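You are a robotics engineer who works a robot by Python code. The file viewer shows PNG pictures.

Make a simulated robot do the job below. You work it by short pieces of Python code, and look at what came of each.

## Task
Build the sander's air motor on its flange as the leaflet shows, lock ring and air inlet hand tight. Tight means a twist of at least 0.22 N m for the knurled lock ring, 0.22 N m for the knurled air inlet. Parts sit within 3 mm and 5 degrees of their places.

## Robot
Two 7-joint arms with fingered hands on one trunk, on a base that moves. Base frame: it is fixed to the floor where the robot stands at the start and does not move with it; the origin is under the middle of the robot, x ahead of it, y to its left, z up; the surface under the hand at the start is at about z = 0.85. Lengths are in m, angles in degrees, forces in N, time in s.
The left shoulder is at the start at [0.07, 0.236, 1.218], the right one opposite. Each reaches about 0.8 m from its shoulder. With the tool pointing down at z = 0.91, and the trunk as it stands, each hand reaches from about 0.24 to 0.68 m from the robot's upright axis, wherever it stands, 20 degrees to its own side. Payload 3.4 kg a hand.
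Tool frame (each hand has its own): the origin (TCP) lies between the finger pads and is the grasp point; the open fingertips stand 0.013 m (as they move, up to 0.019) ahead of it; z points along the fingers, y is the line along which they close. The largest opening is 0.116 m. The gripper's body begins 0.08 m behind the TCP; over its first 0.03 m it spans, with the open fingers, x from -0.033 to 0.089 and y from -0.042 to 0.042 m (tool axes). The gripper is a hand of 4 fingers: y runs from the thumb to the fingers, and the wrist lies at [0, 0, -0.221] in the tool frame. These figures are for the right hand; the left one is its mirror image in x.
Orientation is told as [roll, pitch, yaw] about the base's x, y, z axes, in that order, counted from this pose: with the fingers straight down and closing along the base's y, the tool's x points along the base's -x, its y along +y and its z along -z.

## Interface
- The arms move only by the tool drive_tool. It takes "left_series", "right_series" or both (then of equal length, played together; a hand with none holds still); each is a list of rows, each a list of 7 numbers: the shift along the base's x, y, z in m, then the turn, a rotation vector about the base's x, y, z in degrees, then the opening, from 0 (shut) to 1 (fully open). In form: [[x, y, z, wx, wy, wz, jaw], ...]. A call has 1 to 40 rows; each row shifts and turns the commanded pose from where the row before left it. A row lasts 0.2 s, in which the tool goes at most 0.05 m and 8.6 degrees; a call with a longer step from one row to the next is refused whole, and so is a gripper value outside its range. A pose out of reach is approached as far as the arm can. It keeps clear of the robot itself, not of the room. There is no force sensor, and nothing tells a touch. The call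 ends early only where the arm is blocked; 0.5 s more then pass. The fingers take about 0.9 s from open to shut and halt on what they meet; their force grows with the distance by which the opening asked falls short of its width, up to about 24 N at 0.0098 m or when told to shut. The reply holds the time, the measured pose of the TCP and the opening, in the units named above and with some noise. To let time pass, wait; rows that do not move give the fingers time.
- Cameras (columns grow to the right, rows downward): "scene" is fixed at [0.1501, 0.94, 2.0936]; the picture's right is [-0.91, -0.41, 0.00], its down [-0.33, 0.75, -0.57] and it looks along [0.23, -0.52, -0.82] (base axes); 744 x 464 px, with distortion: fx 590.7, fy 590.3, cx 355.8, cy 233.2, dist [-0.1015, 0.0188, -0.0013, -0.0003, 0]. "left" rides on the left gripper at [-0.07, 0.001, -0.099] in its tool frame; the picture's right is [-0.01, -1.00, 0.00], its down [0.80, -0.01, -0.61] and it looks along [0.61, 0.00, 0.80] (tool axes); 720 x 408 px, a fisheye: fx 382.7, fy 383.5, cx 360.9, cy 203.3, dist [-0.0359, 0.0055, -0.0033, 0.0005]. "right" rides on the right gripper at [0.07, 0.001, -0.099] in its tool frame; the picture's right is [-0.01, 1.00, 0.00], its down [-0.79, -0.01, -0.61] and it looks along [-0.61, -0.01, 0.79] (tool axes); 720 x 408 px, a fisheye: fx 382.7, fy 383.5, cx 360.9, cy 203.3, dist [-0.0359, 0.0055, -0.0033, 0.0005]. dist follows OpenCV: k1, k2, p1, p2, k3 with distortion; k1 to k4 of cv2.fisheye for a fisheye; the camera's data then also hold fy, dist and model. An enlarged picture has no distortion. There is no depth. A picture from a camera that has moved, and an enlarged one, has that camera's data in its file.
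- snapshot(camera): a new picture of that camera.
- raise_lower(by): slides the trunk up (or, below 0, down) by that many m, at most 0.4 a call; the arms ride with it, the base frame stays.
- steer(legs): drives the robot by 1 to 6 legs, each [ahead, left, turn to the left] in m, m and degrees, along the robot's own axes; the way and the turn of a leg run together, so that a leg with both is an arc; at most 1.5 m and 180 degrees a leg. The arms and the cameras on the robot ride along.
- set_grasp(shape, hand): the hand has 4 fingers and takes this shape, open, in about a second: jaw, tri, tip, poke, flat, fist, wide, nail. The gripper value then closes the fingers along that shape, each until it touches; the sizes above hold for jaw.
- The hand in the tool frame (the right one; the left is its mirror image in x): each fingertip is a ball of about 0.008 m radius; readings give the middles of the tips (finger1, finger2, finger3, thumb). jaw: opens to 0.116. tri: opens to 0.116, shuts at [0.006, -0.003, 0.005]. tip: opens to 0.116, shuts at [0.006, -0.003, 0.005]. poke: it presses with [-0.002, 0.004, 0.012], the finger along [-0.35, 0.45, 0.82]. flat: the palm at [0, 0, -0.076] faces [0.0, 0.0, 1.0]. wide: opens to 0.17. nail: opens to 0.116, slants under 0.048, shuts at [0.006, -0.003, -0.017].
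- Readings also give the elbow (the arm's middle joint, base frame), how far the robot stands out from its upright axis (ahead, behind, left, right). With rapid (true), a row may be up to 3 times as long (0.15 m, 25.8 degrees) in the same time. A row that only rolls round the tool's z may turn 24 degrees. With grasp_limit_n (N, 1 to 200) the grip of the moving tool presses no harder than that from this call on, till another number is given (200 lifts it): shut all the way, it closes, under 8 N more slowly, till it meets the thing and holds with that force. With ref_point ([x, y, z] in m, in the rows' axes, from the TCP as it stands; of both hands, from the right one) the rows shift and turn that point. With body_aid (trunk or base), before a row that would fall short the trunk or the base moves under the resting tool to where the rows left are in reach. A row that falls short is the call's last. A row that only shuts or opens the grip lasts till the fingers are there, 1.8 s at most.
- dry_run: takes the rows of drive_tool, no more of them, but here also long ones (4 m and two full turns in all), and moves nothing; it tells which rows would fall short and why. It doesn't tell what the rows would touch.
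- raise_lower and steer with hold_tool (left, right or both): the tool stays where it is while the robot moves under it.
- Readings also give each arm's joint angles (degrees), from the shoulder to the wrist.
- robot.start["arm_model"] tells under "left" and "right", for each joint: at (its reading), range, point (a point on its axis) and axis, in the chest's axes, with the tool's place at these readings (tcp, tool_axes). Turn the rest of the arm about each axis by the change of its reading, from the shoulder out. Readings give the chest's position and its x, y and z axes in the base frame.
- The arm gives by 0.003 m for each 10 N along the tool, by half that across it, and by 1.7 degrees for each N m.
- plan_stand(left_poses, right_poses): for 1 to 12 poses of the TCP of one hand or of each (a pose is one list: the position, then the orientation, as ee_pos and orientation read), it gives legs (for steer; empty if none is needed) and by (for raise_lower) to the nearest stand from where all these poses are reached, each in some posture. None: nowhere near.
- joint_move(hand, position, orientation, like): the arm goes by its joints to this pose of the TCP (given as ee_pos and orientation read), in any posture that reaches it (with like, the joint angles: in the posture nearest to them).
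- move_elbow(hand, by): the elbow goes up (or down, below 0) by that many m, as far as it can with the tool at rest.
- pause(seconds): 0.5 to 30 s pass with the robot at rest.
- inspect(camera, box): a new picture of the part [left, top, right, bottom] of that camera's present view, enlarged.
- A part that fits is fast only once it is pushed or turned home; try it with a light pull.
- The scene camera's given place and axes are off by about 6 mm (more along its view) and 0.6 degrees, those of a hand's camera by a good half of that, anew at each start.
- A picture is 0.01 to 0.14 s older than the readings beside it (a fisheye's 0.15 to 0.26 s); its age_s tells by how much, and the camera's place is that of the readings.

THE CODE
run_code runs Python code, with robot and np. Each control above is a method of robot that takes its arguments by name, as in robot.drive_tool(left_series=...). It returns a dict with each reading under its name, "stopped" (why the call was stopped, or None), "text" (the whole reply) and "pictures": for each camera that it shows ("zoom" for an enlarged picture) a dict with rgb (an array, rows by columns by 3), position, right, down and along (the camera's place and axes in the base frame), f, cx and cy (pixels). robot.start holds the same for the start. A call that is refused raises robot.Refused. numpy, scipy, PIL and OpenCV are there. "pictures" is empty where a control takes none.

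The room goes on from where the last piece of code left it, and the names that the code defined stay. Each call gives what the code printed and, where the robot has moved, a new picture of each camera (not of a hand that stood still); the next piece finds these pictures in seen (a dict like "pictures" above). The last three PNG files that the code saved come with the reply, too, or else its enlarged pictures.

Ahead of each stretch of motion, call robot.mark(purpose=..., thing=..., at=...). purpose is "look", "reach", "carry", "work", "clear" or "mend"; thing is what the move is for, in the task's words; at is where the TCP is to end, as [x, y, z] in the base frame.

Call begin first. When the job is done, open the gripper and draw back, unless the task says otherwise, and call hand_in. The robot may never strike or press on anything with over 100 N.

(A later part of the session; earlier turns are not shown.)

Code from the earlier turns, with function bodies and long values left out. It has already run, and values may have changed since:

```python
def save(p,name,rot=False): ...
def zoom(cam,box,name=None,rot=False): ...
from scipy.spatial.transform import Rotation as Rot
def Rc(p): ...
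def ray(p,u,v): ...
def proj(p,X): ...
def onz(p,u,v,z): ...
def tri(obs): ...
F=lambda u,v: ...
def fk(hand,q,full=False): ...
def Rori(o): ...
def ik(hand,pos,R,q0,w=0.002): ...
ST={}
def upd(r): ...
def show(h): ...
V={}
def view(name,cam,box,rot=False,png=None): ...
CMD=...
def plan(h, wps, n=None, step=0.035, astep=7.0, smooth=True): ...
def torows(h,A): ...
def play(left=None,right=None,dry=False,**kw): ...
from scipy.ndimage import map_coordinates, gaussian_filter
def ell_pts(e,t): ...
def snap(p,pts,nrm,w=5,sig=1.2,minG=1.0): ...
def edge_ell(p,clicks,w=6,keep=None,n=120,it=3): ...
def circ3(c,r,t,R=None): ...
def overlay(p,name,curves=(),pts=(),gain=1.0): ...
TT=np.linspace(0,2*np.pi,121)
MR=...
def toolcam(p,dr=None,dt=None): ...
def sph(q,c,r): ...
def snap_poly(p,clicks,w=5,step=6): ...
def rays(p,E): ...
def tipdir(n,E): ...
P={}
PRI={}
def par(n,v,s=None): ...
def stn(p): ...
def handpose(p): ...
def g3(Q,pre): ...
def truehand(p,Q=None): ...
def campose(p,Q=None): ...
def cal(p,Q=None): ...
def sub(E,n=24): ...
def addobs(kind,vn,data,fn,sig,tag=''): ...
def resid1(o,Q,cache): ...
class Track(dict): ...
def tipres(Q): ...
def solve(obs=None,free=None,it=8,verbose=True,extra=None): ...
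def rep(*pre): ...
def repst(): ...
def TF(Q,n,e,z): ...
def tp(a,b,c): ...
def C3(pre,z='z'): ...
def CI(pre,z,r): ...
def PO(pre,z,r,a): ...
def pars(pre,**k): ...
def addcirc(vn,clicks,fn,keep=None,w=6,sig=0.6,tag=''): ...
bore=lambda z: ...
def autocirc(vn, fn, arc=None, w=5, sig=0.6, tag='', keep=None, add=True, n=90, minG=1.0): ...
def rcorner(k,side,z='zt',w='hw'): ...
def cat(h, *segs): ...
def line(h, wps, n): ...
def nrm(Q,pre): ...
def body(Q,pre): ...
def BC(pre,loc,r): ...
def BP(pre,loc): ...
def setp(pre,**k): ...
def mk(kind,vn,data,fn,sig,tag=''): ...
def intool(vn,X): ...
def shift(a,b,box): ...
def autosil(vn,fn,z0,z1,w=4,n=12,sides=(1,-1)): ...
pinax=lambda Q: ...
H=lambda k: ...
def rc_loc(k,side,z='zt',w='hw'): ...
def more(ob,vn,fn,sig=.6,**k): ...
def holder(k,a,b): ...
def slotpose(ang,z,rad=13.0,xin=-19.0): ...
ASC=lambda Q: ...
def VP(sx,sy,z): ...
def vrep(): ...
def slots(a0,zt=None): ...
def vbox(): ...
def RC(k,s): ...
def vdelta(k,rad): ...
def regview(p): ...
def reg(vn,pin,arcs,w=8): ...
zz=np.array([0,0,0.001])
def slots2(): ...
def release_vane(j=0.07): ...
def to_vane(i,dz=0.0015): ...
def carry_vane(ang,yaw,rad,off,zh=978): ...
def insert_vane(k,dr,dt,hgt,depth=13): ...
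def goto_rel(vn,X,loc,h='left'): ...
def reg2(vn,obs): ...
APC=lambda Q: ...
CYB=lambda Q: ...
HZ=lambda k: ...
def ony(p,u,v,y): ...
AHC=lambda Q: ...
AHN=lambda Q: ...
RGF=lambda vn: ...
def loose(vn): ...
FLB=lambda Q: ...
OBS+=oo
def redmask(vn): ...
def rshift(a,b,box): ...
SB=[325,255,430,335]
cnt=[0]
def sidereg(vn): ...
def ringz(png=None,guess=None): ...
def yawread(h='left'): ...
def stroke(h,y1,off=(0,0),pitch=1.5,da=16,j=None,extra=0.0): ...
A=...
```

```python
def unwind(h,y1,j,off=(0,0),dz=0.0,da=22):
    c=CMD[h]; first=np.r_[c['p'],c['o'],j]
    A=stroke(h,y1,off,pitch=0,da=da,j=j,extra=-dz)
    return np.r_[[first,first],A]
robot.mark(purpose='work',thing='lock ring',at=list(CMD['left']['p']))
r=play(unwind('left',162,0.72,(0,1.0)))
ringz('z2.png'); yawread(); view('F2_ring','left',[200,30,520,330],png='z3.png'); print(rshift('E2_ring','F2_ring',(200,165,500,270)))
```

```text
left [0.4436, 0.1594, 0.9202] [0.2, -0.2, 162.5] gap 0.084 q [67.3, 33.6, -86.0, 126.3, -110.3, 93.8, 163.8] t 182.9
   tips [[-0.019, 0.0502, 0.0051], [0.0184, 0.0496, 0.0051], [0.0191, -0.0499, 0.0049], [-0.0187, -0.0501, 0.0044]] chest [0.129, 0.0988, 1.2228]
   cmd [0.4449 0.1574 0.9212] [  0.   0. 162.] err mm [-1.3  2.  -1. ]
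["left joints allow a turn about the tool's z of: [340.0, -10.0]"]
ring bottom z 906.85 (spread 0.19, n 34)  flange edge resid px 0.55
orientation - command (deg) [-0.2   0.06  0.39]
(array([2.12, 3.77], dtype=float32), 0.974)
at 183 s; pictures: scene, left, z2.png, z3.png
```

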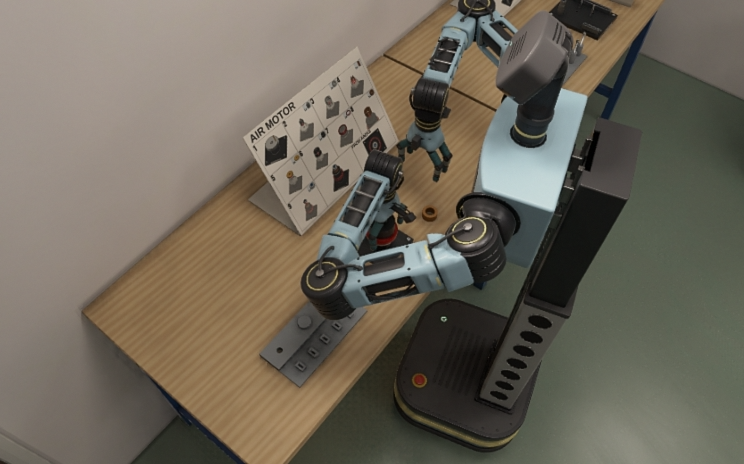

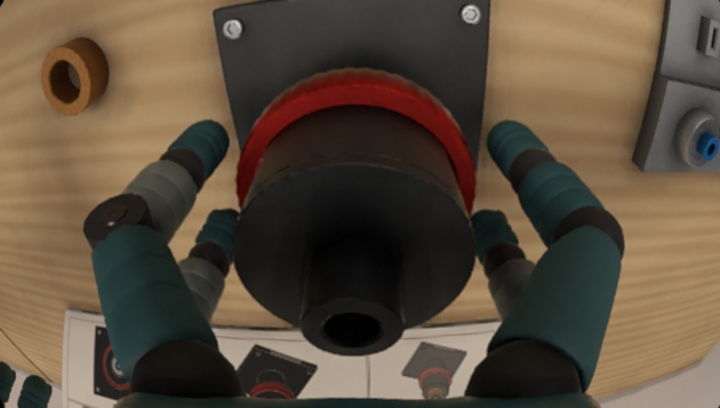

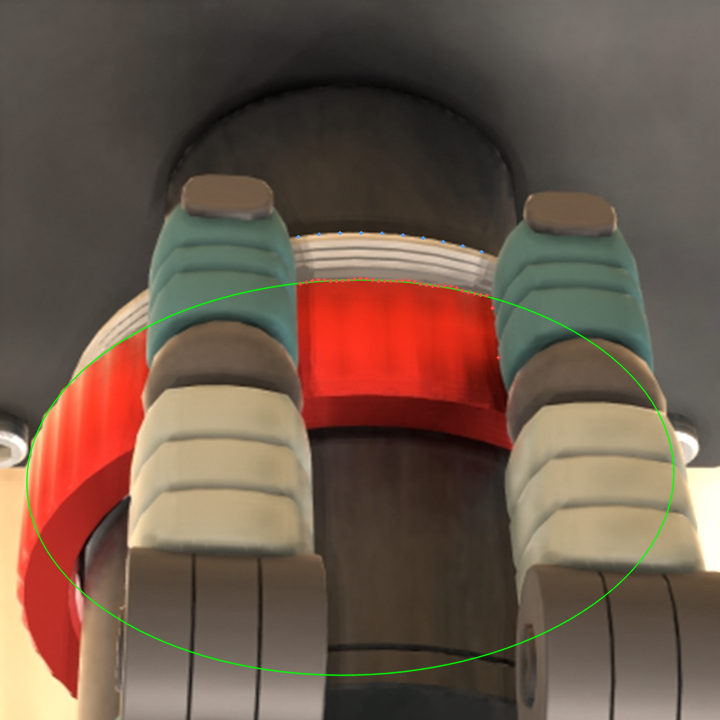

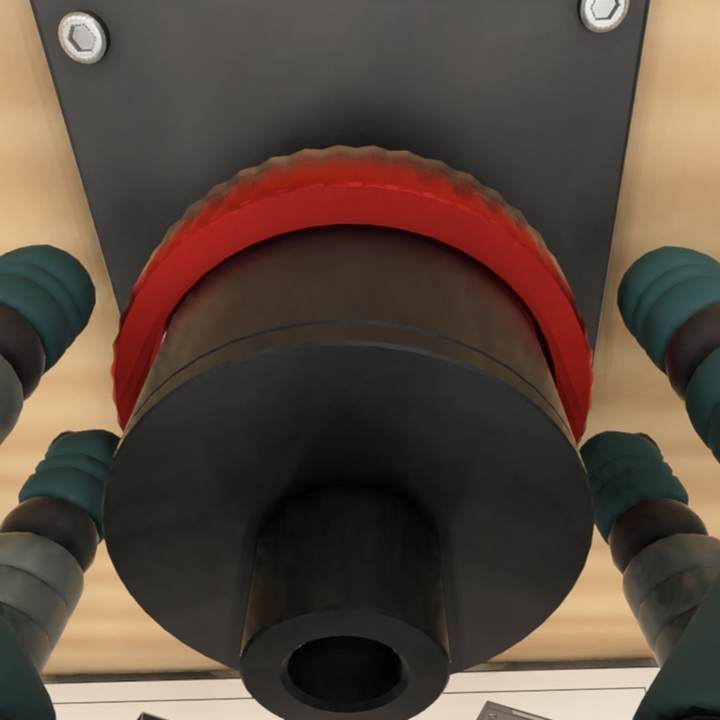

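```python
def grip(h,f):
    return play(**{h:plan(h,[(None,None,0)])},grasp_limit_n=f)
r=grip('left',12); view('G2_ring0','left',[200,30,520,330])
A=stroke('left',-165,(0,0.7),pitch=2.0,da=20)
r=play(A)
ringz('z2.png'); yawread(); view('G2_ring','left',[200,30,520,330],png='z3.png'); print(rshift('G2_ring0','G2_ring',(200,165,500,270)))
```

```text
left [0.4434, 0.1595, 0.92] [0.3, -0.1, 162.4] gap 0.0637 q [67.3, 33.6, -86.1, 126.3, -110.4, 93.7, 163.6] t 184.4
   tips [[-0.0194, 0.0407, 0.0047], [0.0185, 0.0408, 0.0057], [0.019, -0.0395, 0.0047], [-0.0186, -0.0406, 0.0044]] chest [0.129, 0.0989, 1.2227]
   cmd [0.4449 0.1574 0.9212] [  0.   0. 162.] err mm [-1.5  2.1 -1.2]
["left joints allow a turn about the tool's z of: [340.0, -10.0]"]
left [0.442, 0.158, 0.9184] [0.4, -0.1, -164.7] gap 0.0638 q [91.4, 31.3, -107.3, 126.5, -99.1, 75.6, -158.6] t 188.6
   tips [[-0.0194, 0.0407, 0.0047], [0.0185, 0.0408, 0.0057], [0.019, -0.0395, 0.0047], [-0.0186, -0.0406, 0.0044]] chest [0.127, 0.0989, 1.2206]
   cmd [0.4445 0.1574 0.9193] [   0.    0. -165.] err mm [-2.5  0.6 -0.9]
["left joints allow a turn about the tool's z of: [10.0, -350.0]"]
ring bottom z 905.49 (spread 0.18, n 41)  flange edge resid px 0.20
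orientation - command (deg) [-0.27 -0.08  0.35]
(array([-0.63, -0.36], dtype=float32), 0.982)
at 189 s; pictures: scene, left, z2.png, z3.png
```

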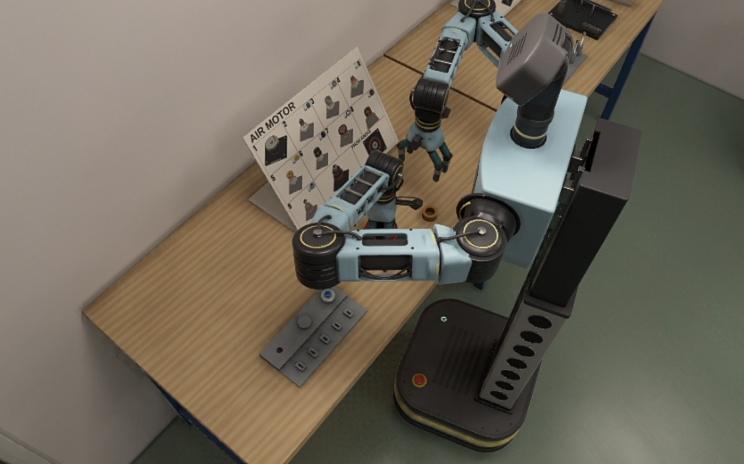

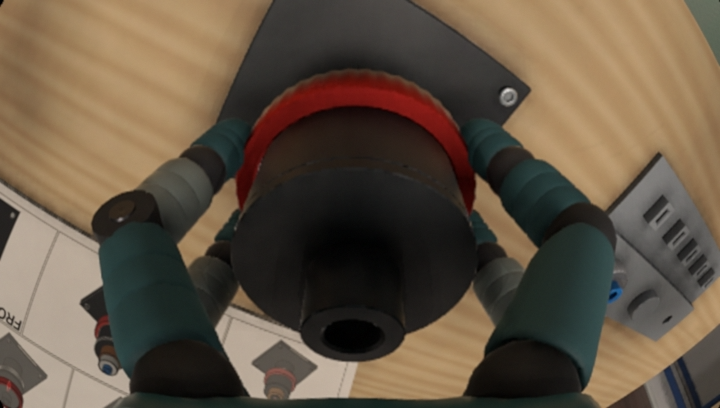

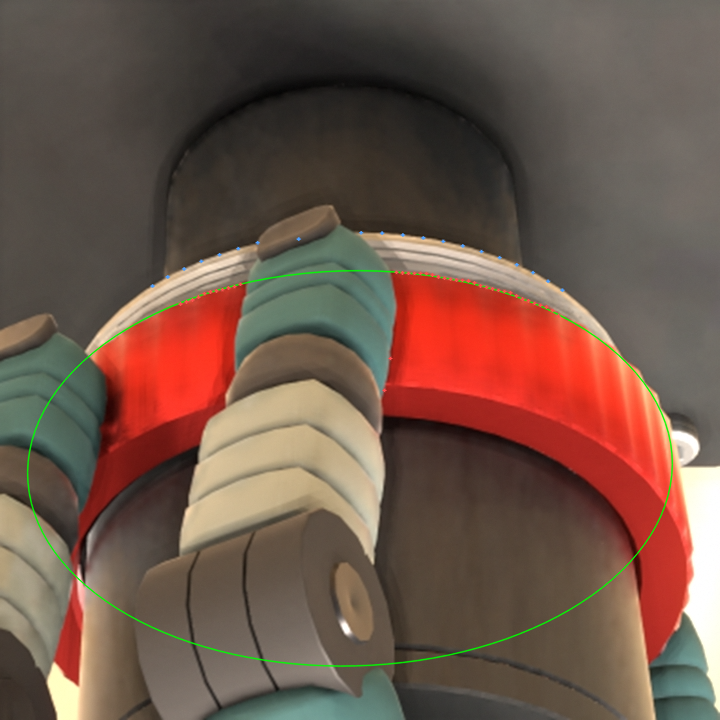

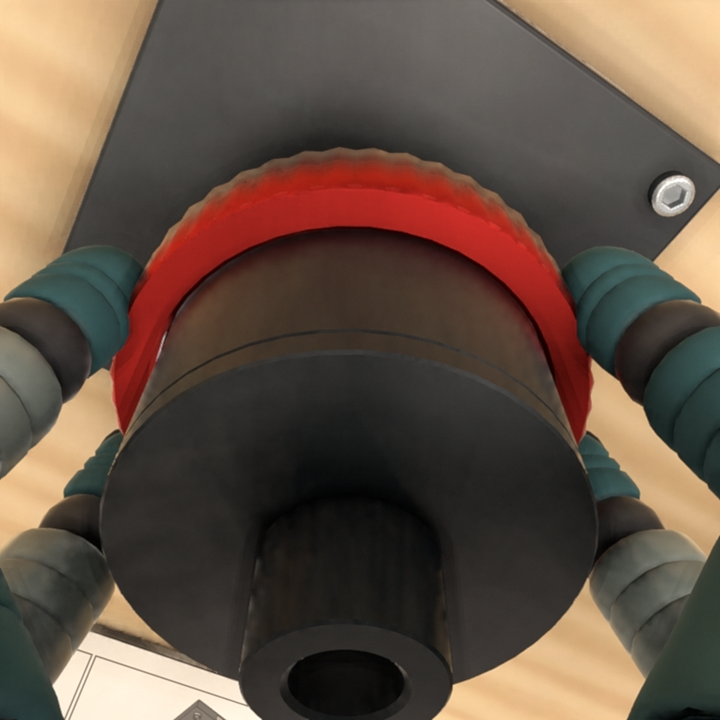

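```python
def knurl(vn):
    # phase of the knurl's teeth along the ring's lower outline in the left picture
    p=V[vn]; xs=np.arange(240,470,2.0); P0=np.stack([xs,148+(xs-353)**2/430],1); N=np.stack([-(xs-353)/215,np.ones(len(xs))],1); N/=np.linalg.norm(N,axis=1)[:,None]
    E=snap(p,P0,N,w=9); y=E[:,1]-np.polyval(np.polyfit(E[:,0],E[:,1],4),E[:,0]); per=26.0
    best=max(((abs((y*np.exp(2j*np.pi*(E[:,0]-353)/q)).sum()),q) for q in np.arange(22,32,0.2))); zc=(y*np.exp(2j*np.pi*(E[:,0]-353)/best[1])).sum()
    return round(float(np.degrees(np.angle(zc))),0),round(best[1],1),round(abs(zc)/len(y),2)
print(knurl('G2_ring0'),knurl('G2_ring'))
def ringstroke(tag,y1=-165,f=12):
    r=play(unwind('left',162,0.72,(0,0.7)))
    r=grip('left',f); view(tag+'0','left',[200,30,520,330]); y0=yawread()
    r=play(stroke('left',y1,(0,0.7),pitch=1.5,da=20))
    z=ringz('z2.png'); yawread(); view(tag,'left',[200,30,520,330],png='z3.png'); print('knurl',knurl(tag+'0'),knurl(tag)); return z
ringstroke('H2_ring');
```

```text
(47.0, np.float64(31.8), np.float64(0.55)) (31.0, np.float64(31.8), np.float64(0.53))
left [0.4434, 0.1577, 0.917] [0.1, -0.2, 162.4] gap 0.0825 q [67.1, 33.5, -86.2, 126.0, -110.5, 93.7, 163.6] t 193.5
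   tips [[-0.0188, 0.0494, 0.0058], [0.0187, 0.0509, 0.0053], [0.0184, -0.049, 0.0052], [-0.0177, -0.0506, 0.0041]] chest [0.1287, 0.0983, 1.2214]
   cmd [0.4449 0.1574 0.9193] [  0.   0. 162.] err mm [-1.5  0.3 -2.3]
["left joints allow a turn about the tool's z of: [340.0, -10.0]"]
left [0.4433, 0.1579, 0.9169] [0.1, -0.2, 162.4] gap 0.0642 q [67.1, 33.6, -86.2, 126.1, -110.5, 93.7, 163.5] t 194.7
   tips [[-0.019, 0.0424, 0.0059], [0.018, 0.0415, 0.005], [0.0191, -0.0388, 0.0054], [-0.0178, -0.0395, 0.0046]] chest [0.1287, 0.0984, 1.2214]
   cmd [0.4449 0.1574 0.9193] [  0.   0. 162.] err mm [-1.6  0.5 -2.4]
["left joints allow a turn about the tool's z of: [340.0, -10.0]"]
orientation - command (deg) [-0.04  0.13  0.33]
left [0.4425, 0.1579, 0.9151] [0.3, -0.1, -164.9] gap 0.0636 q [90.0, 30.8, -108.4, 125.6, -101.1, 75.0, -158.5] t 199.0
   tips [[-0.019, 0.0409, 0.0048], [0.0184, 0.0415, 0.0052], [0.0191, -0.0388, 0.0054], [-0.0188, -0.0389, 0.0039]] chest [0.1296, 0.1, 1.2294]
   cmd [0.4445 0.1574 0.918 ] [   0.    0. -165.] err mm [-2.   0.5 -2.9]
["left joints allow a turn about the tool's z of: [10.0, -350.0]"]
ring bottom z 903.79 (spread 0.21, n 39)  flange edge resid px -1.55
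orientation - command (deg) [-0.13 -0.1   0.14]
knurl (-152.0, np.float64(31.8), np.float64(0.52)) (-159.0, np.float64(31.8), np.float64(0.49))
at 199 s; pictures: scene, z2.png, z3.png
```

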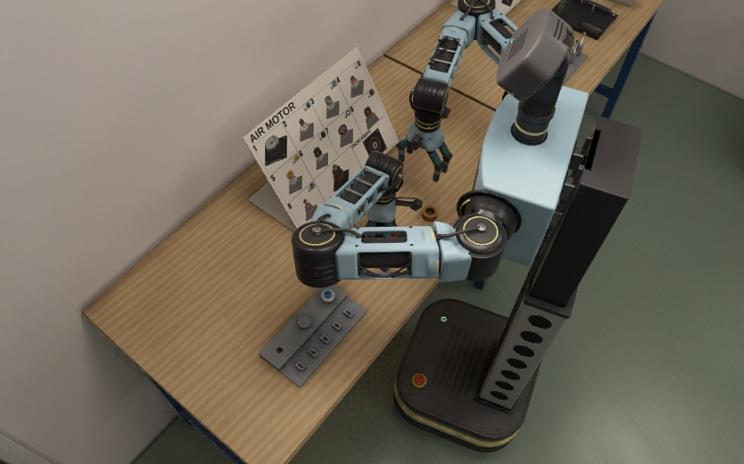

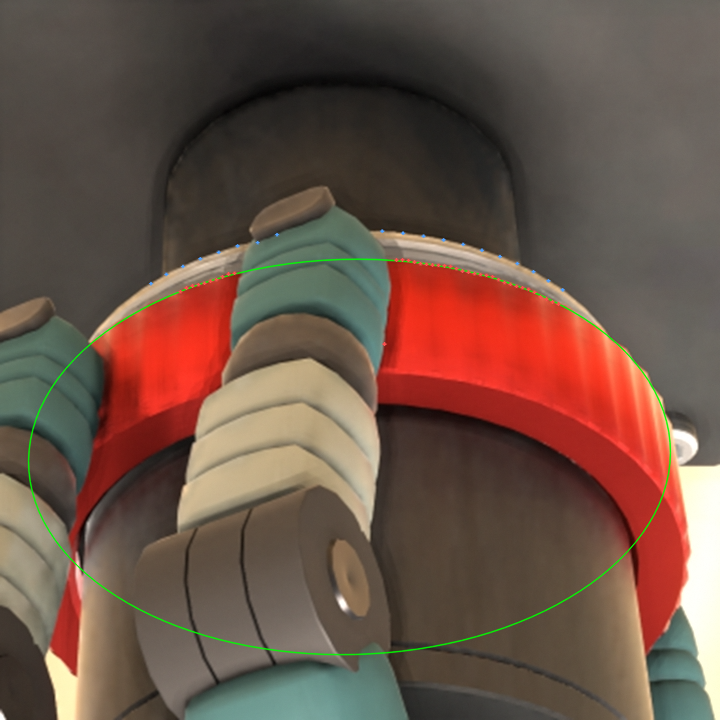

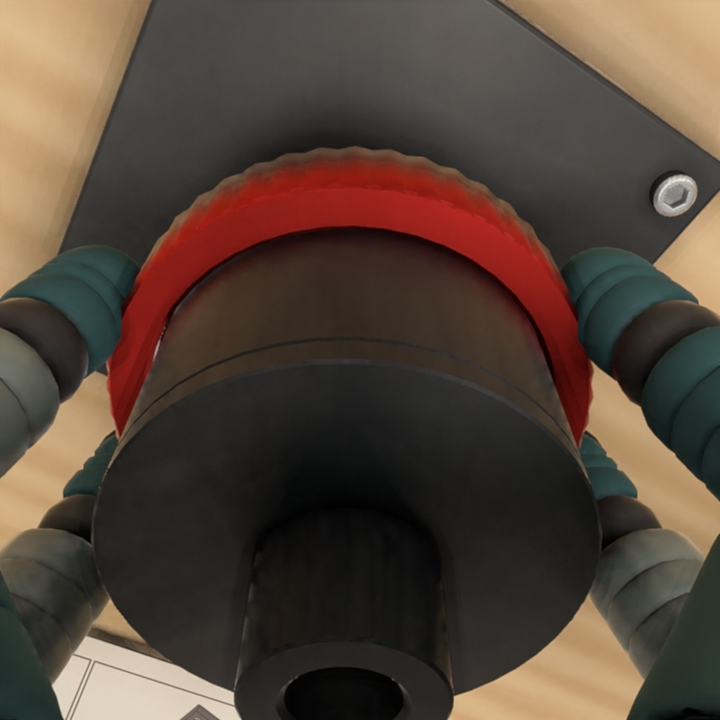

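```python
def ringseg(tag,ys,f=12):
    r=play(unwind('left',162,0.72,(0,0.7)))
    r=grip('left',f); view(tag+'0','left',[200,30,520,330]); yawread(); k0=knurl(tag+'0'); print(k0)
    for i,y1 in enumerate(ys):
        r=play(stroke('left',y1,(0,0.7),pitch=1.5,da=20))
        z=ringz('z2.png'); e=yawread(); view(tag+str(i+1),'left',[200,30,520,330],png='z3.png'); k=knurl(tag+str(i+1)); dk=(k[0]-k0[0]+180)%360-180; print('>>> yaw',y1,'knurl',k,'change',dk,'lag',round(e,2))
        if abs(dk)>50 or e>0.75: print('resists'); return False
    return True
ringseg('I2_ring',[53,-56,-165]);
```

```text
left [0.4437, 0.1584, 0.9148] [0.0, -0.2, 162.2] gap 0.0842 q [62.0, 33.1, -83.3, 125.3, -114.2, 96.0, 161.8] t 203.8
   tips [[-0.0193, 0.0505, 0.0047], [0.0182, 0.05, 0.0047], [0.0191, -0.0499, 0.0054], [-0.0193, -0.0505, 0.0036]] chest [0.1297, 0.0996, 1.2289]
   cmd [0.4449 0.1574 0.918 ] [  0.   0. 162.] err mm [-1.2  1.  -3.2]
["left joints allow a turn about the tool's z of: [340.0, -10.0]"]
left [0.4436, 0.1583, 0.9144] [0.1, -0.2, 162.1] gap 0.0635 q [61.9, 33.1, -83.3, 125.4, -114.2, 95.9, 161.7] t 205.4
   tips [[-0.0194, 0.0409, 0.0041], [0.0193, 0.041, 0.005], [0.019, -0.0404, 0.0054], [-0.0186, -0.0402, 0.0049]] chest [0.1297, 0.0996, 1.2289]
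   cmd [0.4449 0.1574 0.918 ] [  0.   0. 162.] err mm [-1.3  0.9 -3.6]
["left joints allow a turn about the tool's z of: [340.0, -10.0]"]
orientation - command (deg) [-0.01  0.06  0.02]
(65.0, np.float64(31.8), np.float64(0.47))
left [0.4446, 0.1569, 0.9137] [0.4, -0.2, 54.0] gap 0.0636 q [73.0, 32.9, -93.5, 124.9, -108.9, 88.1, 56.8] t 207.5
   tips [[-0.0194, 0.0427, 0.0042], [0.0193, 0.041, 0.005], [0.019, -0.0404, 0.0054], [-0.018, -0.039, 0.005]] chest [0.1286, 0.0987, 1.2304]
   cmd [0.4453 0.1563 0.9175] [ 0.  0. 53.] err mm [-0.7  0.6 -3.8]
["left joints allow a turn about the tool's z of: [230.0, -120.0]"]
ring bottom z 903.71 (spread 0.18, n 64)  flange edge resid px 0.78
orientation - command (deg) [0.28 0.36 0.93]
>>> yaw 53 knurl (-17.0, np.float64(31.8), np.float64(0.48)) change -82.0 lag 0.93
resists
at 207 s; pictures: scene, left, z2.png, z3.png
```

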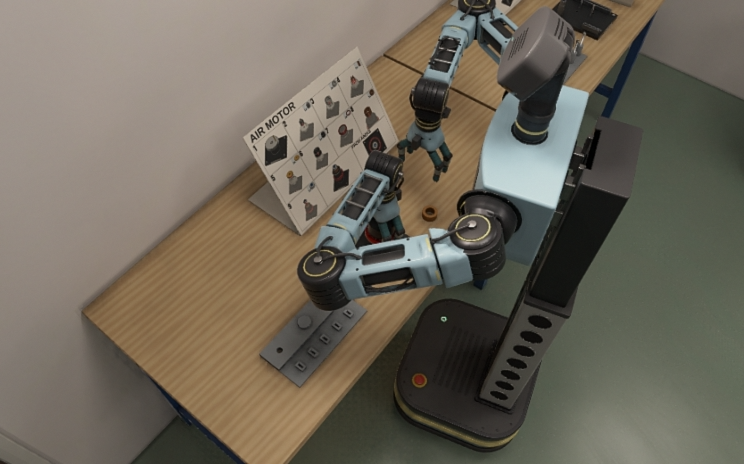

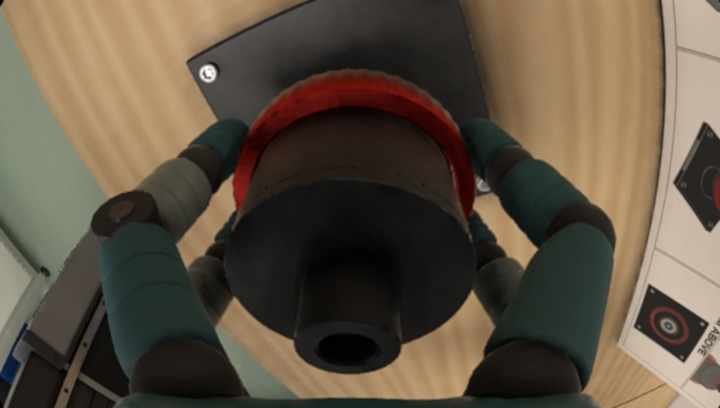

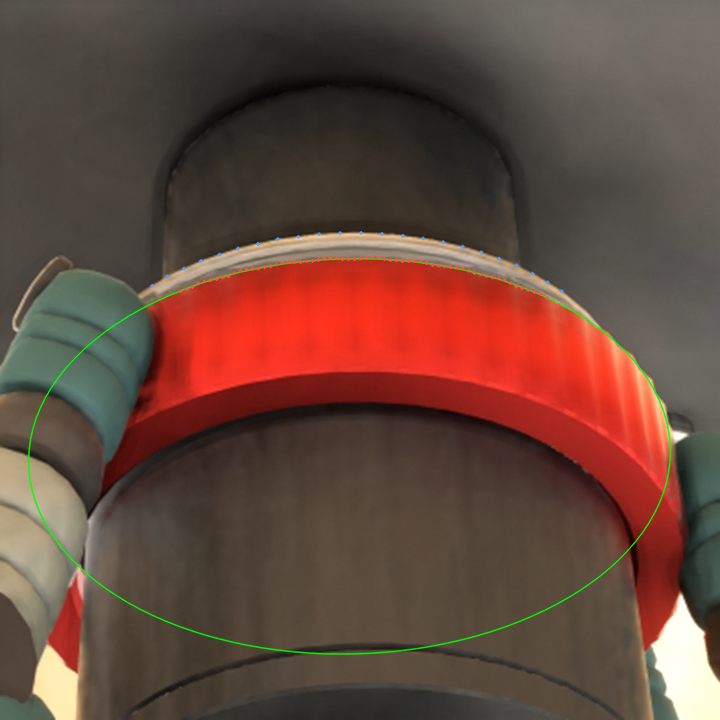

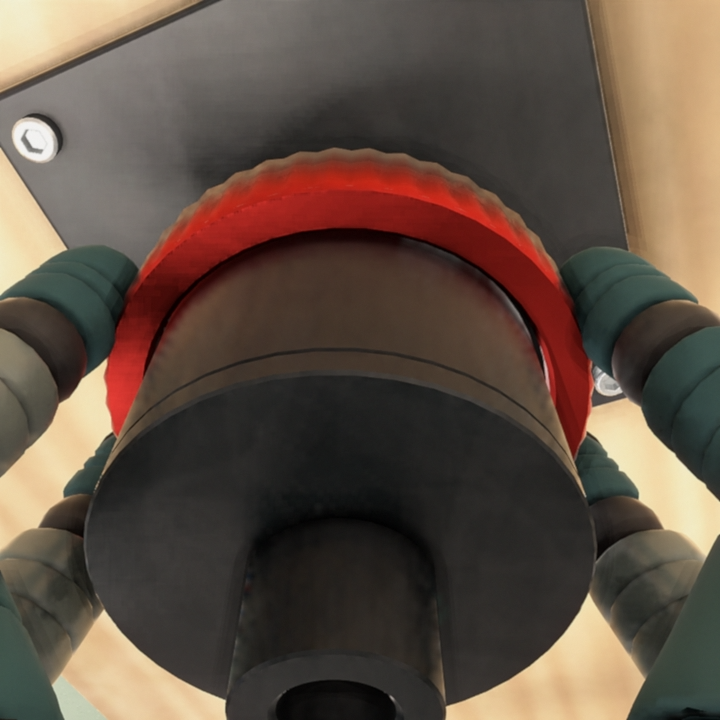

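```python
print(CMD)
show('left'); show('right')
print({k:v for k,v in ST.items() if k not in('pictures','text')})
```

```text
{'left': {'p': array([0.4453, 0.1563, 0.9175]), 'o': array([ 0.,  0., 53.]), 'j': np.float64(0.0)}, 'right': {'p': array([ 0.408, -0.02 ,  0.99 ]), 'o': array([ 0. ,  0. , 75.5]), 'j': np.float64(0.75)}}
left [0.4446, 0.1569, 0.9137] [0.4, -0.2, 54.0] gap 0.0636 q [73.0, 32.9, -93.5, 124.9, -108.9, 88.1, 56.8] t 207.5
   tips [[-0.0194, 0.0427, 0.0042], [0.0193, 0.041, 0.005], [0.019, -0.0404, 0.0054], [-0.018, -0.039, 0.005]] chest [0.1286, 0.0987, 1.2304]
right [0.4067, -0.022, 0.9894] [0.0, 0.0, 75.4] gap 0.0853 q [89.2, 49.3, -94.0, 143.0, 85.9, -87.6, -71.7] t 207.5
   tips [[0.0184, 0.0502, 0.005], [-0.0188, 0.0508, 0.0048], [-0.0197, -0.051, 0.0054], [0.0181, -0.0506, 0.0035]] chest [0.1286, 0.0987, 1.2304]
{'stopped': None, 'time': 207.5, 'left_ee_pos': [0.4446, 0.1569, 0.9137], 'left_orientation': [0.4, -0.2, 54.0], 'left_finger_gap': 0.0636, 'left_shape': 'jaw', 'left_fingertips': [[-0.0194, 0.0427, 0.0042], [0.0193, 0.041, 0.005], [0.019, -0.0404, 0.0054], [-0.018, -0.039, 0.005]], 'left_joint angles': [73.0, 32.9, -93.5, 124.9, -108.9, 88.1, 56.8], 'left_elbow': [0.4282, 0.4582, 1.1558], 'right_ee_pos': [0.4067, -0.022, 0.9894], 'right_orientation': [0.0, 0.0, 75.4], 'right_finger_gap': 0.0853, 'right_shape': 'jaw', 'right_fingertips': [[0.0184, 0.0502, 0.005], [-0.0188, 0.0508, 0.0048], [-0.0197, -0.051, 0.0054], [0.0181, -0.0506, 0.0035]], 'right_joint angles': [89.2, 49.3, -94.0, 143.0, 85.9, -87.6, -71.7], 'right_elbow': [0.3992, -0.3242, 1.2238], 'trunk travel left (down, up)': [-0.737, 0.203], 'robot x, y, heading': [0.1262, 0.1017, -0.1], 'stands out': [0.389, 0.263, 0.419, 0.488], 'chest position': [0.1286, 0.0987, 1.2304], 'chest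 axes': [[1.0, 0.0, -0.0019], [0.0, 1.0, 0.0007], [0.0019, -0.0007, 1.0]], "left joints allow a turn about the tool's z of": [230.0, -120.0], "right joints allow a turn about the tool's z of": [240.0, -100.0]}
at 207 s; pictures: none, as the robot has not moved
```

```python
view('t0','left',[200,30,520,330]); print(knurl('t0')); yawread()
robot.mark(purpose='work',thing='lock ring',at=[0.4453,0.1563,0.9175])
r=play(stroke('left',39,(0,0.7),pitch=1.5,da=7))
z=ringz('z2.png'); e=yawread(); view('t1','left',[200,30,520,330],png='z3.png'); print(knurl('t1'))
```

```text
(-17.0, np.float64(31.8), np.float64(0.47))
orientation - command (deg) [0.28 0.36 0.93]
left [0.446, 0.1589, 0.9156] [0.1, -0.2, 40.3] gap 0.0623 q [74.1, 33.2, -94.5, 125.2, -108.6, 87.2, 43.3] t 208.6
   tips [[-0.0195, 0.0405, 0.0048], [0.0192, 0.0417, 0.0052], [0.019, -0.0401, 0.006], [-0.0202, -0.0382, 0.0034]] chest [0.1303, 0.0995, 1.2309]
   cmd [0.4451 0.1562 0.9175] [ 0.  0. 39.] err mm [ 0.9  2.7 -1.9]
["left joints allow a turn about the tool's z of: [220.0, -140.0]"]
ring bottom z 902.80 (spread 0.21, n 62)  flange edge resid px -4.32
orientation - command (deg) [0.   0.04 1.27]
(-34.0, np.float64(29.8), np.float64(0.54))
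at 209 s; pictures: scene, left, z2.png, z3.png
```

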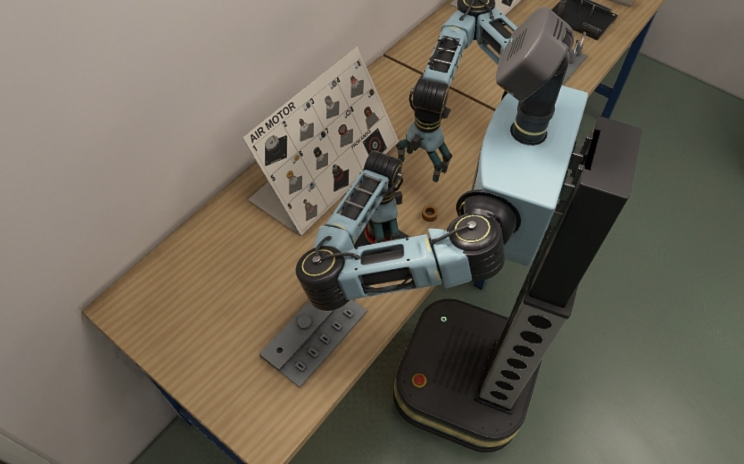

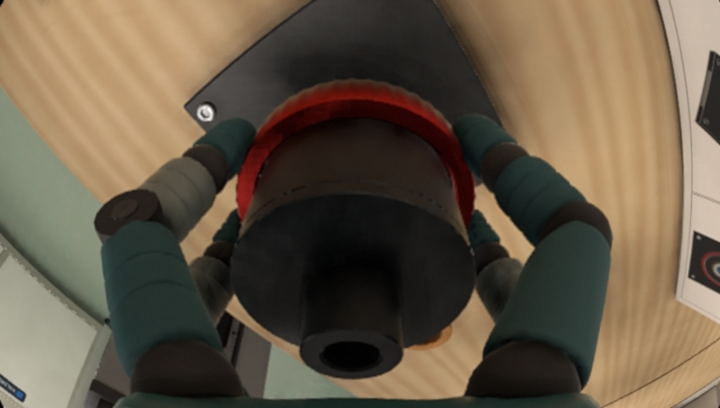

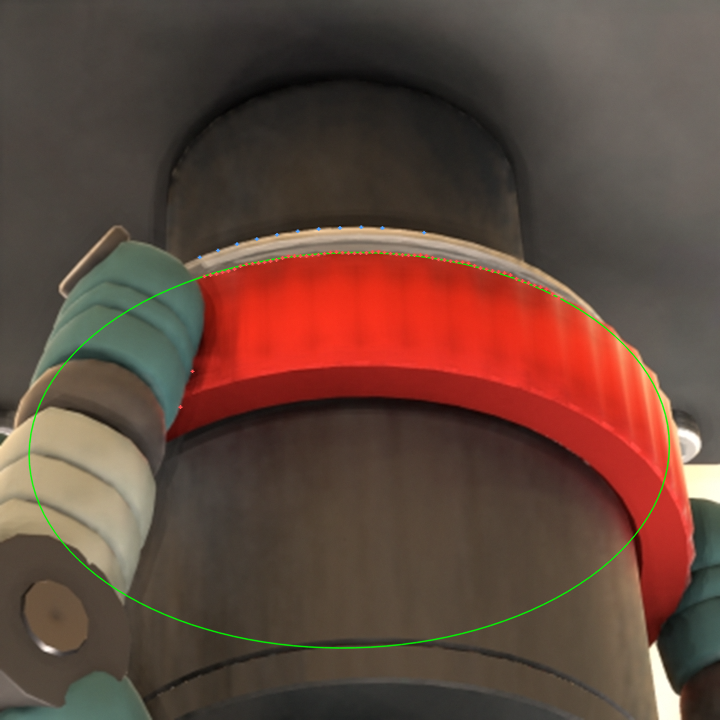

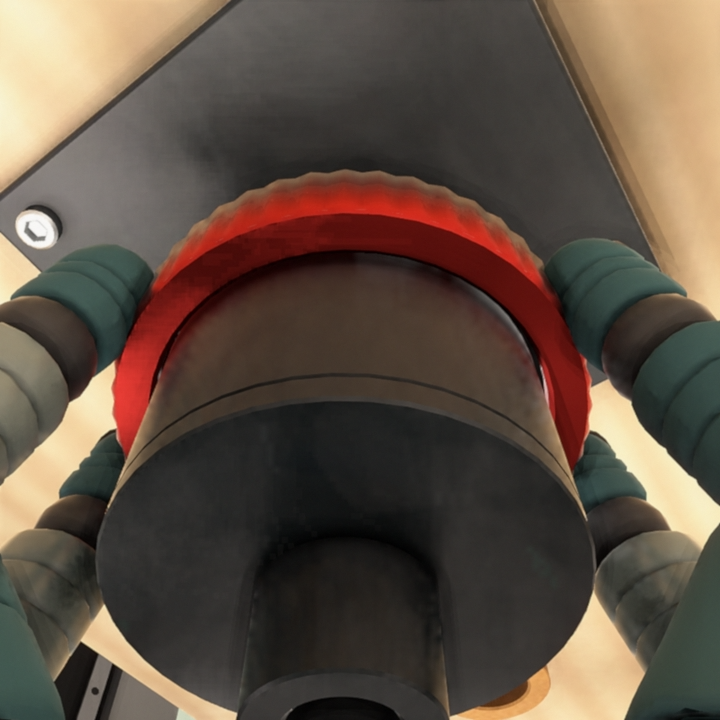

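```python
from PIL import Image
def enh(a,box):
    a=a[box[1]:box[3],box[0]:box[2]].astype(float); r=a[...,0]; lo,hi=np.percentile(r,[5,99]); return np.clip((r-lo)/(hi-lo)*255,0,255).astype(np.uint8)
s0=V['side%d'%(cnt[0]-1)]['rgb']; s1=V['side%d'%cnt[0]]['rgb']
im=np.concatenate([np.concatenate([s0[200:460,100:720],s1[200:460,100:720]],0),np.concatenate([V['t0']['rgb'][140:400,60:680],V['t1']['rgb'][140:400,60:680]],0)],1)
Image.fromarray(im).save('c1.png')
def hp(a):
    r=a[...,0].astype(float); g=gaussian_filter(r,1.2)-gaussian_filter(r,10); return np.clip(128+g*14,0,255).astype(np.uint8)
im=np.concatenate([np.concatenate([hp(s0)[200:460,100:720],hp(s1)[200:460,100:720]],0),np.concatenate([hp(V['t0']['rgb'])[140:400,60:680],hp(V['t1']['rgb'])[140:400,60:680]],0)],1)
Image.fromarray(im).save('c2.png')
```

```text
at 209 s; pictures: c1.png, c2.png
```

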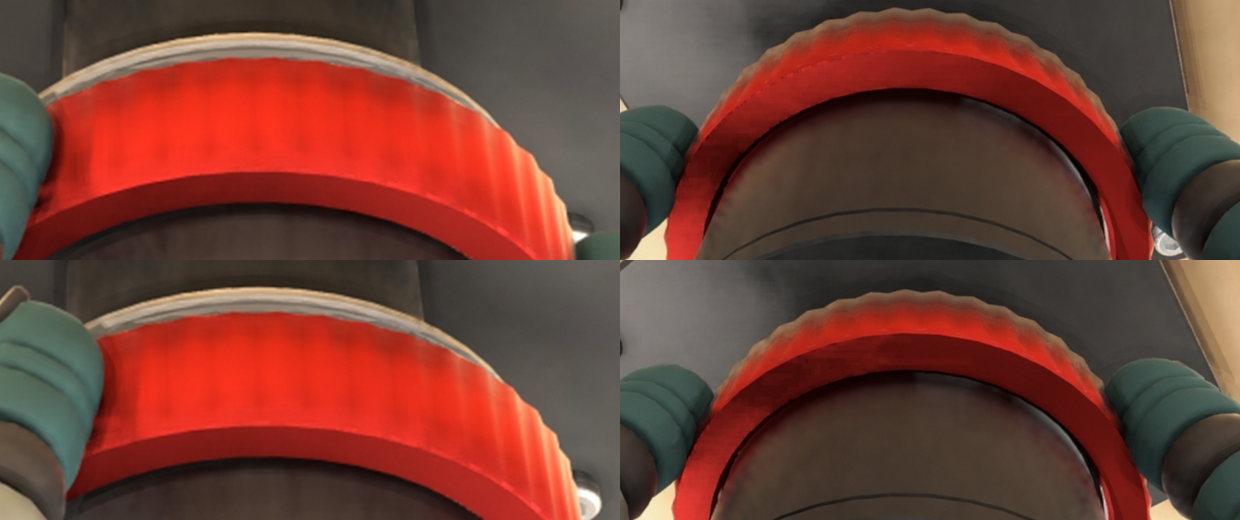

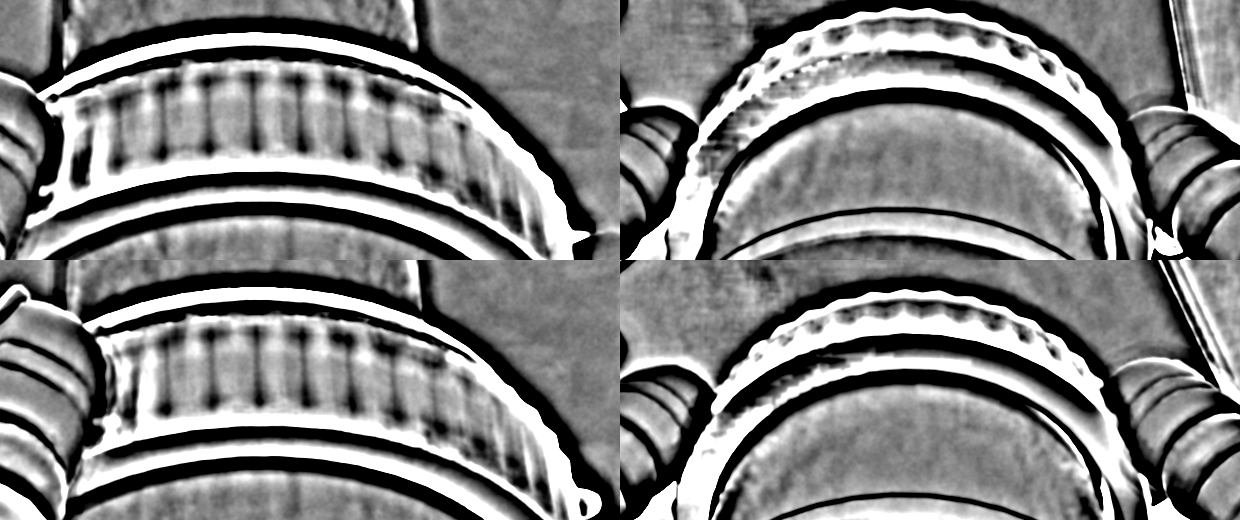

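```python
robot.mark(purpose='work',thing='lock ring',at=[0.4451,0.1562,0.9175])
r=play(stroke('left',28,(0,0.7),pitch=0,da=7))
z=ringz(); e=yawread(); view('t2','left',[200,30,520,330]); print(knurl('t2'))
s2=V['side%d'%cnt[0]]['rgb']
im=np.concatenate([np.concatenate([hp(s)[200:460,100:720] for s in (s0,s1,s2)],0),np.concatenate([hp(V[k]['rgb'])[140:400,60:680] for k in('t0','t1','t2')],0)],1)
Image.fromarray(im).save('c2.png')
```

```text
left [0.4464, 0.1581, 0.9145] [0.2, -0.2, 29.3] gap 0.0622 q [75.1, 32.9, -95.2, 125.1, -108.1, 86.8, 32.7] t 209.9
   tips [[-0.0195, 0.0405, 0.0048], [0.0192, 0.0417, 0.0052], [0.019, -0.0401, 0.006], [-0.0203, -0.0369, 0.0034]] chest [0.1306, 0.0994, 1.2309]
   cmd [0.445  0.1561 0.9175] [ 0.  0. 28.] err mm [ 1.4  2.  -3. ]
["left joints allow a turn about the tool's z of: [200.0, -150.0]"]
ring bottom z 903.14 (spread 0.15, n 49)  flange edge resid px -2.83
orientation - command (deg) [0.18 0.16 1.43]
(89.0, np.float64(30.8), np.float64(1.17))
at 210 s; pictures: scene, left, c2.png
```

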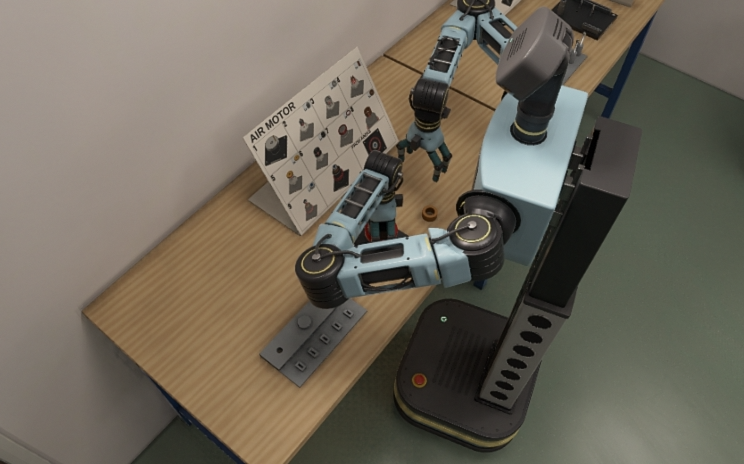

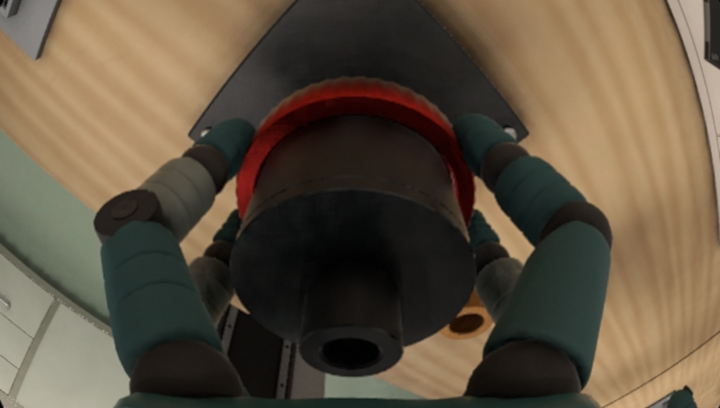

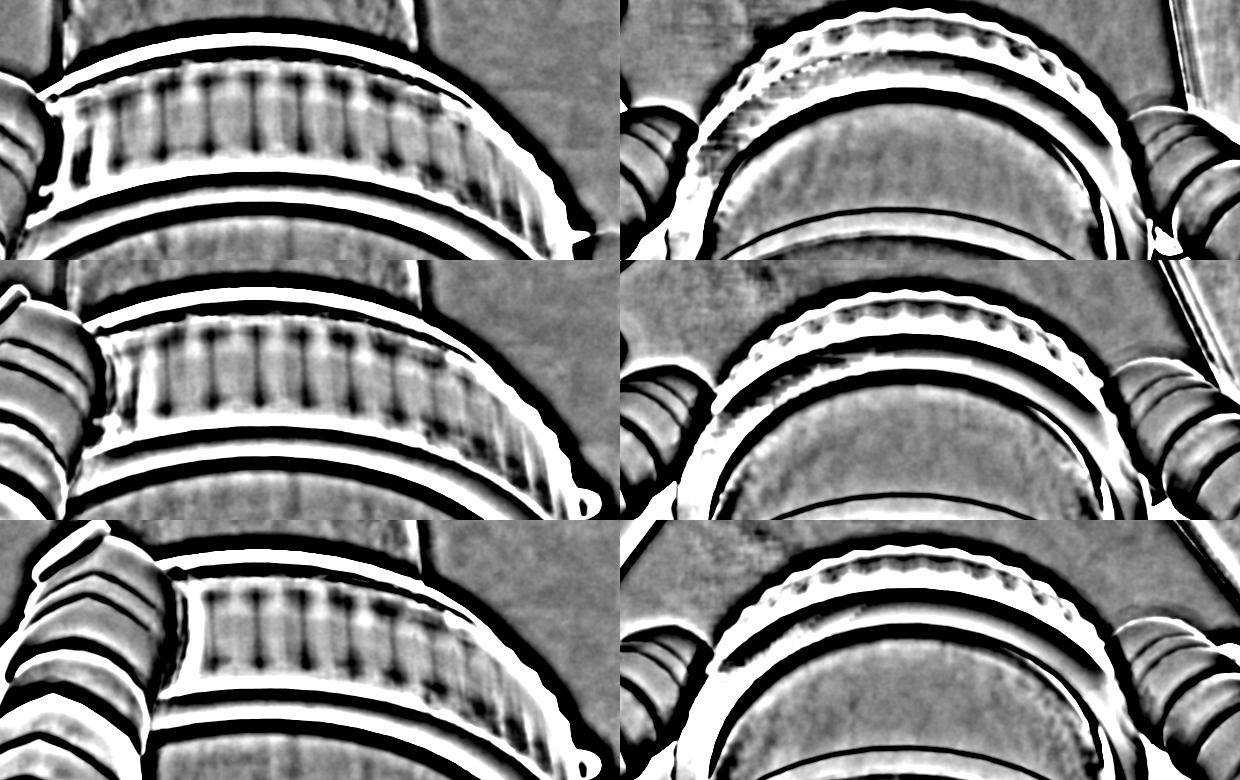

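```python
pr=robot.snapshot(camera='right')['pictures']['right']
Image.fromarray(pr['rgb']).resize((1440,816),Image.LANCZOS).save('c1.png')
view('n1L','left',[270,270,440,408],png='c2.png')
view('sl1L','left',[420,280,510,370],png='c3.png')
```

```text
at 210 s; pictures: c1.png, c2.png, c3.png
```

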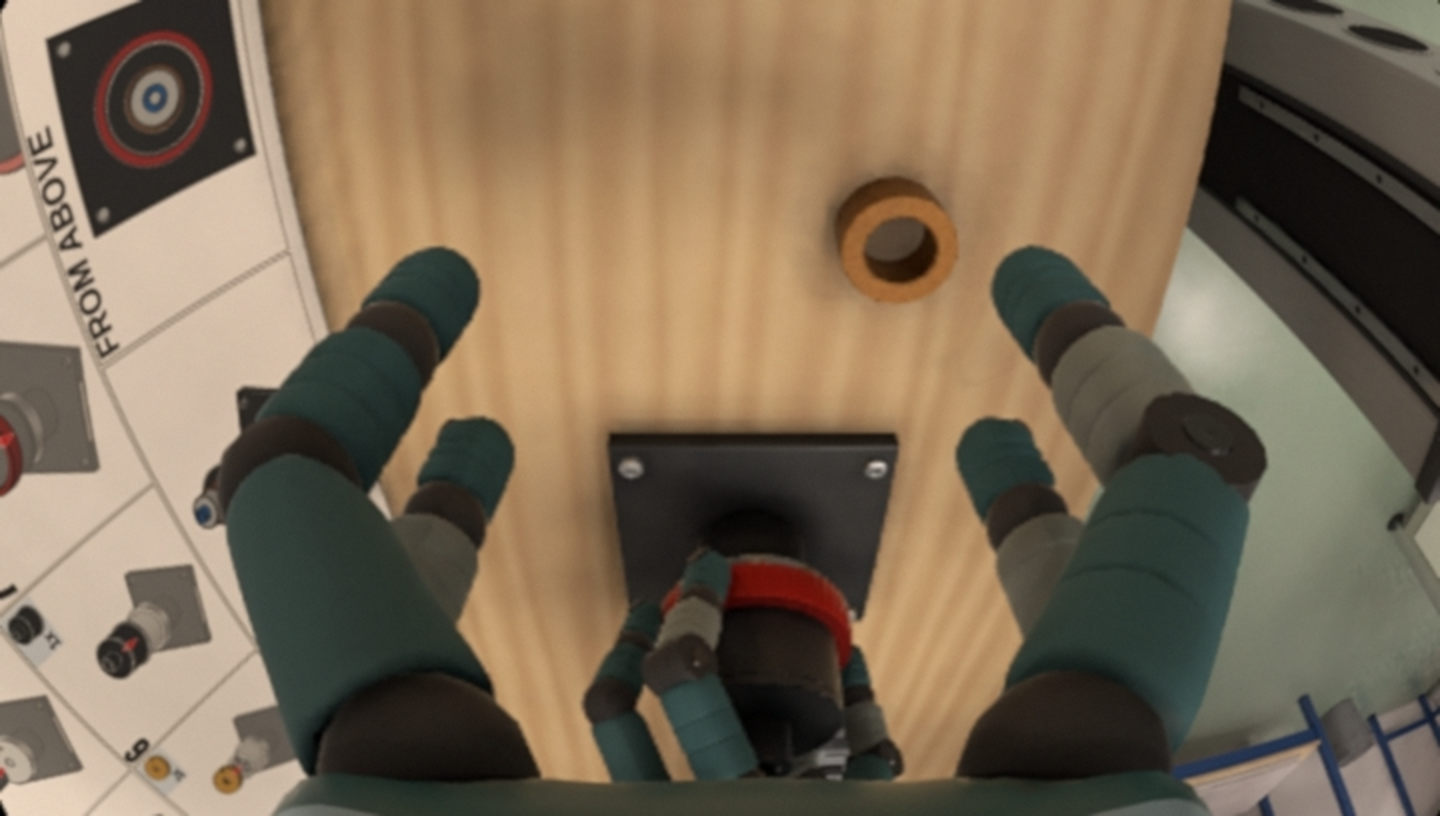

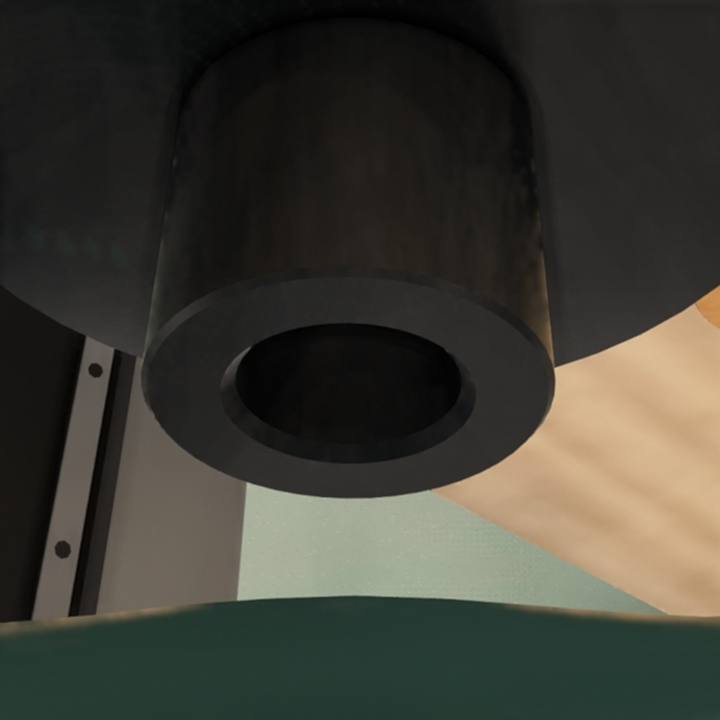

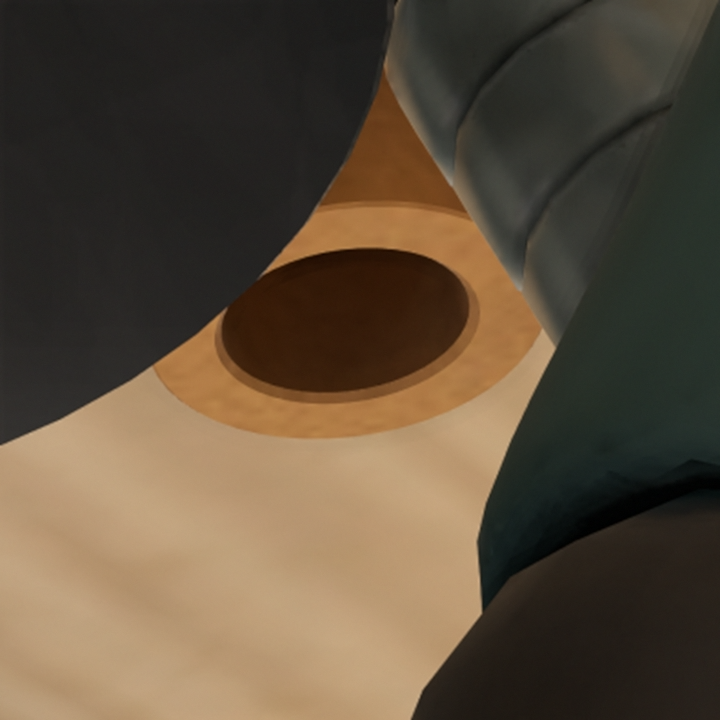

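```python
p=view('sl1R','right',[405,75,495,165])
vn='sl1R'; sidereg(vn); q=cal(vn)
c=C3('sl')(P)/1000
overlay(q,'c1.png',[circ3(c,0.01982,TT),circ3(c,0.01315,TT),circ3([c[0],c[1],0.8502],0.01982,TT)])
p=view('pl1R','right',[295,200,460,330],png='c2.png')
print([k for k in V if k.endswith('_in') or 'leaf' in k.lower() or k.startswith('L')])
print(sorted({o['tag'] for o in OBS}))
```

```text
['A_in', 'B_in', 'H_in', 'L_cyl', 'L_S', 'j_in', 'k_in', 'p_in', 'q_in', 'w_in']
["('n1', 'e1', 'zU')", "('n1', 'e2', 'zT')", "('n1', 'e2', 'zU')", "('n2', 'e1', 'zU')", "('n2', 'e2', 'zU')", "('n3', 'e1', 'zL')", "('n3', 'e2', 'zL')", 'ah', 'ap', 'apb', 'as', 'bore', 'cyl', 'cylb', 'cylh', 'fl', 'flb', 'flhole', 'hob', 'hoh', 'hold', 'hole', 'hon', 'hot', 'hotop', 'inl', 'pin', 'pinb', 'pins', 'pl', 'plb', 'plc', 'plh', 'plhole', 'plp', 'plpin', 'rb', 'rc', 'rc(0, 1)', 'rc(1, -1)', "rc(1, -1, 'zb', 'hs')", 'rc(1, 1)', "rc(1, 1, 'zb', 'hs')", 'rc(2, -1)', 'rc(3, -1)', 'rg', 'rgb', 'rgi', 'rgl', 'rgl2', 'rot', 's1', 's2', 'shaft', 'sl', 'slb', 'sli', 'van']
at 210 s; pictures: c1.png, c2.png
```

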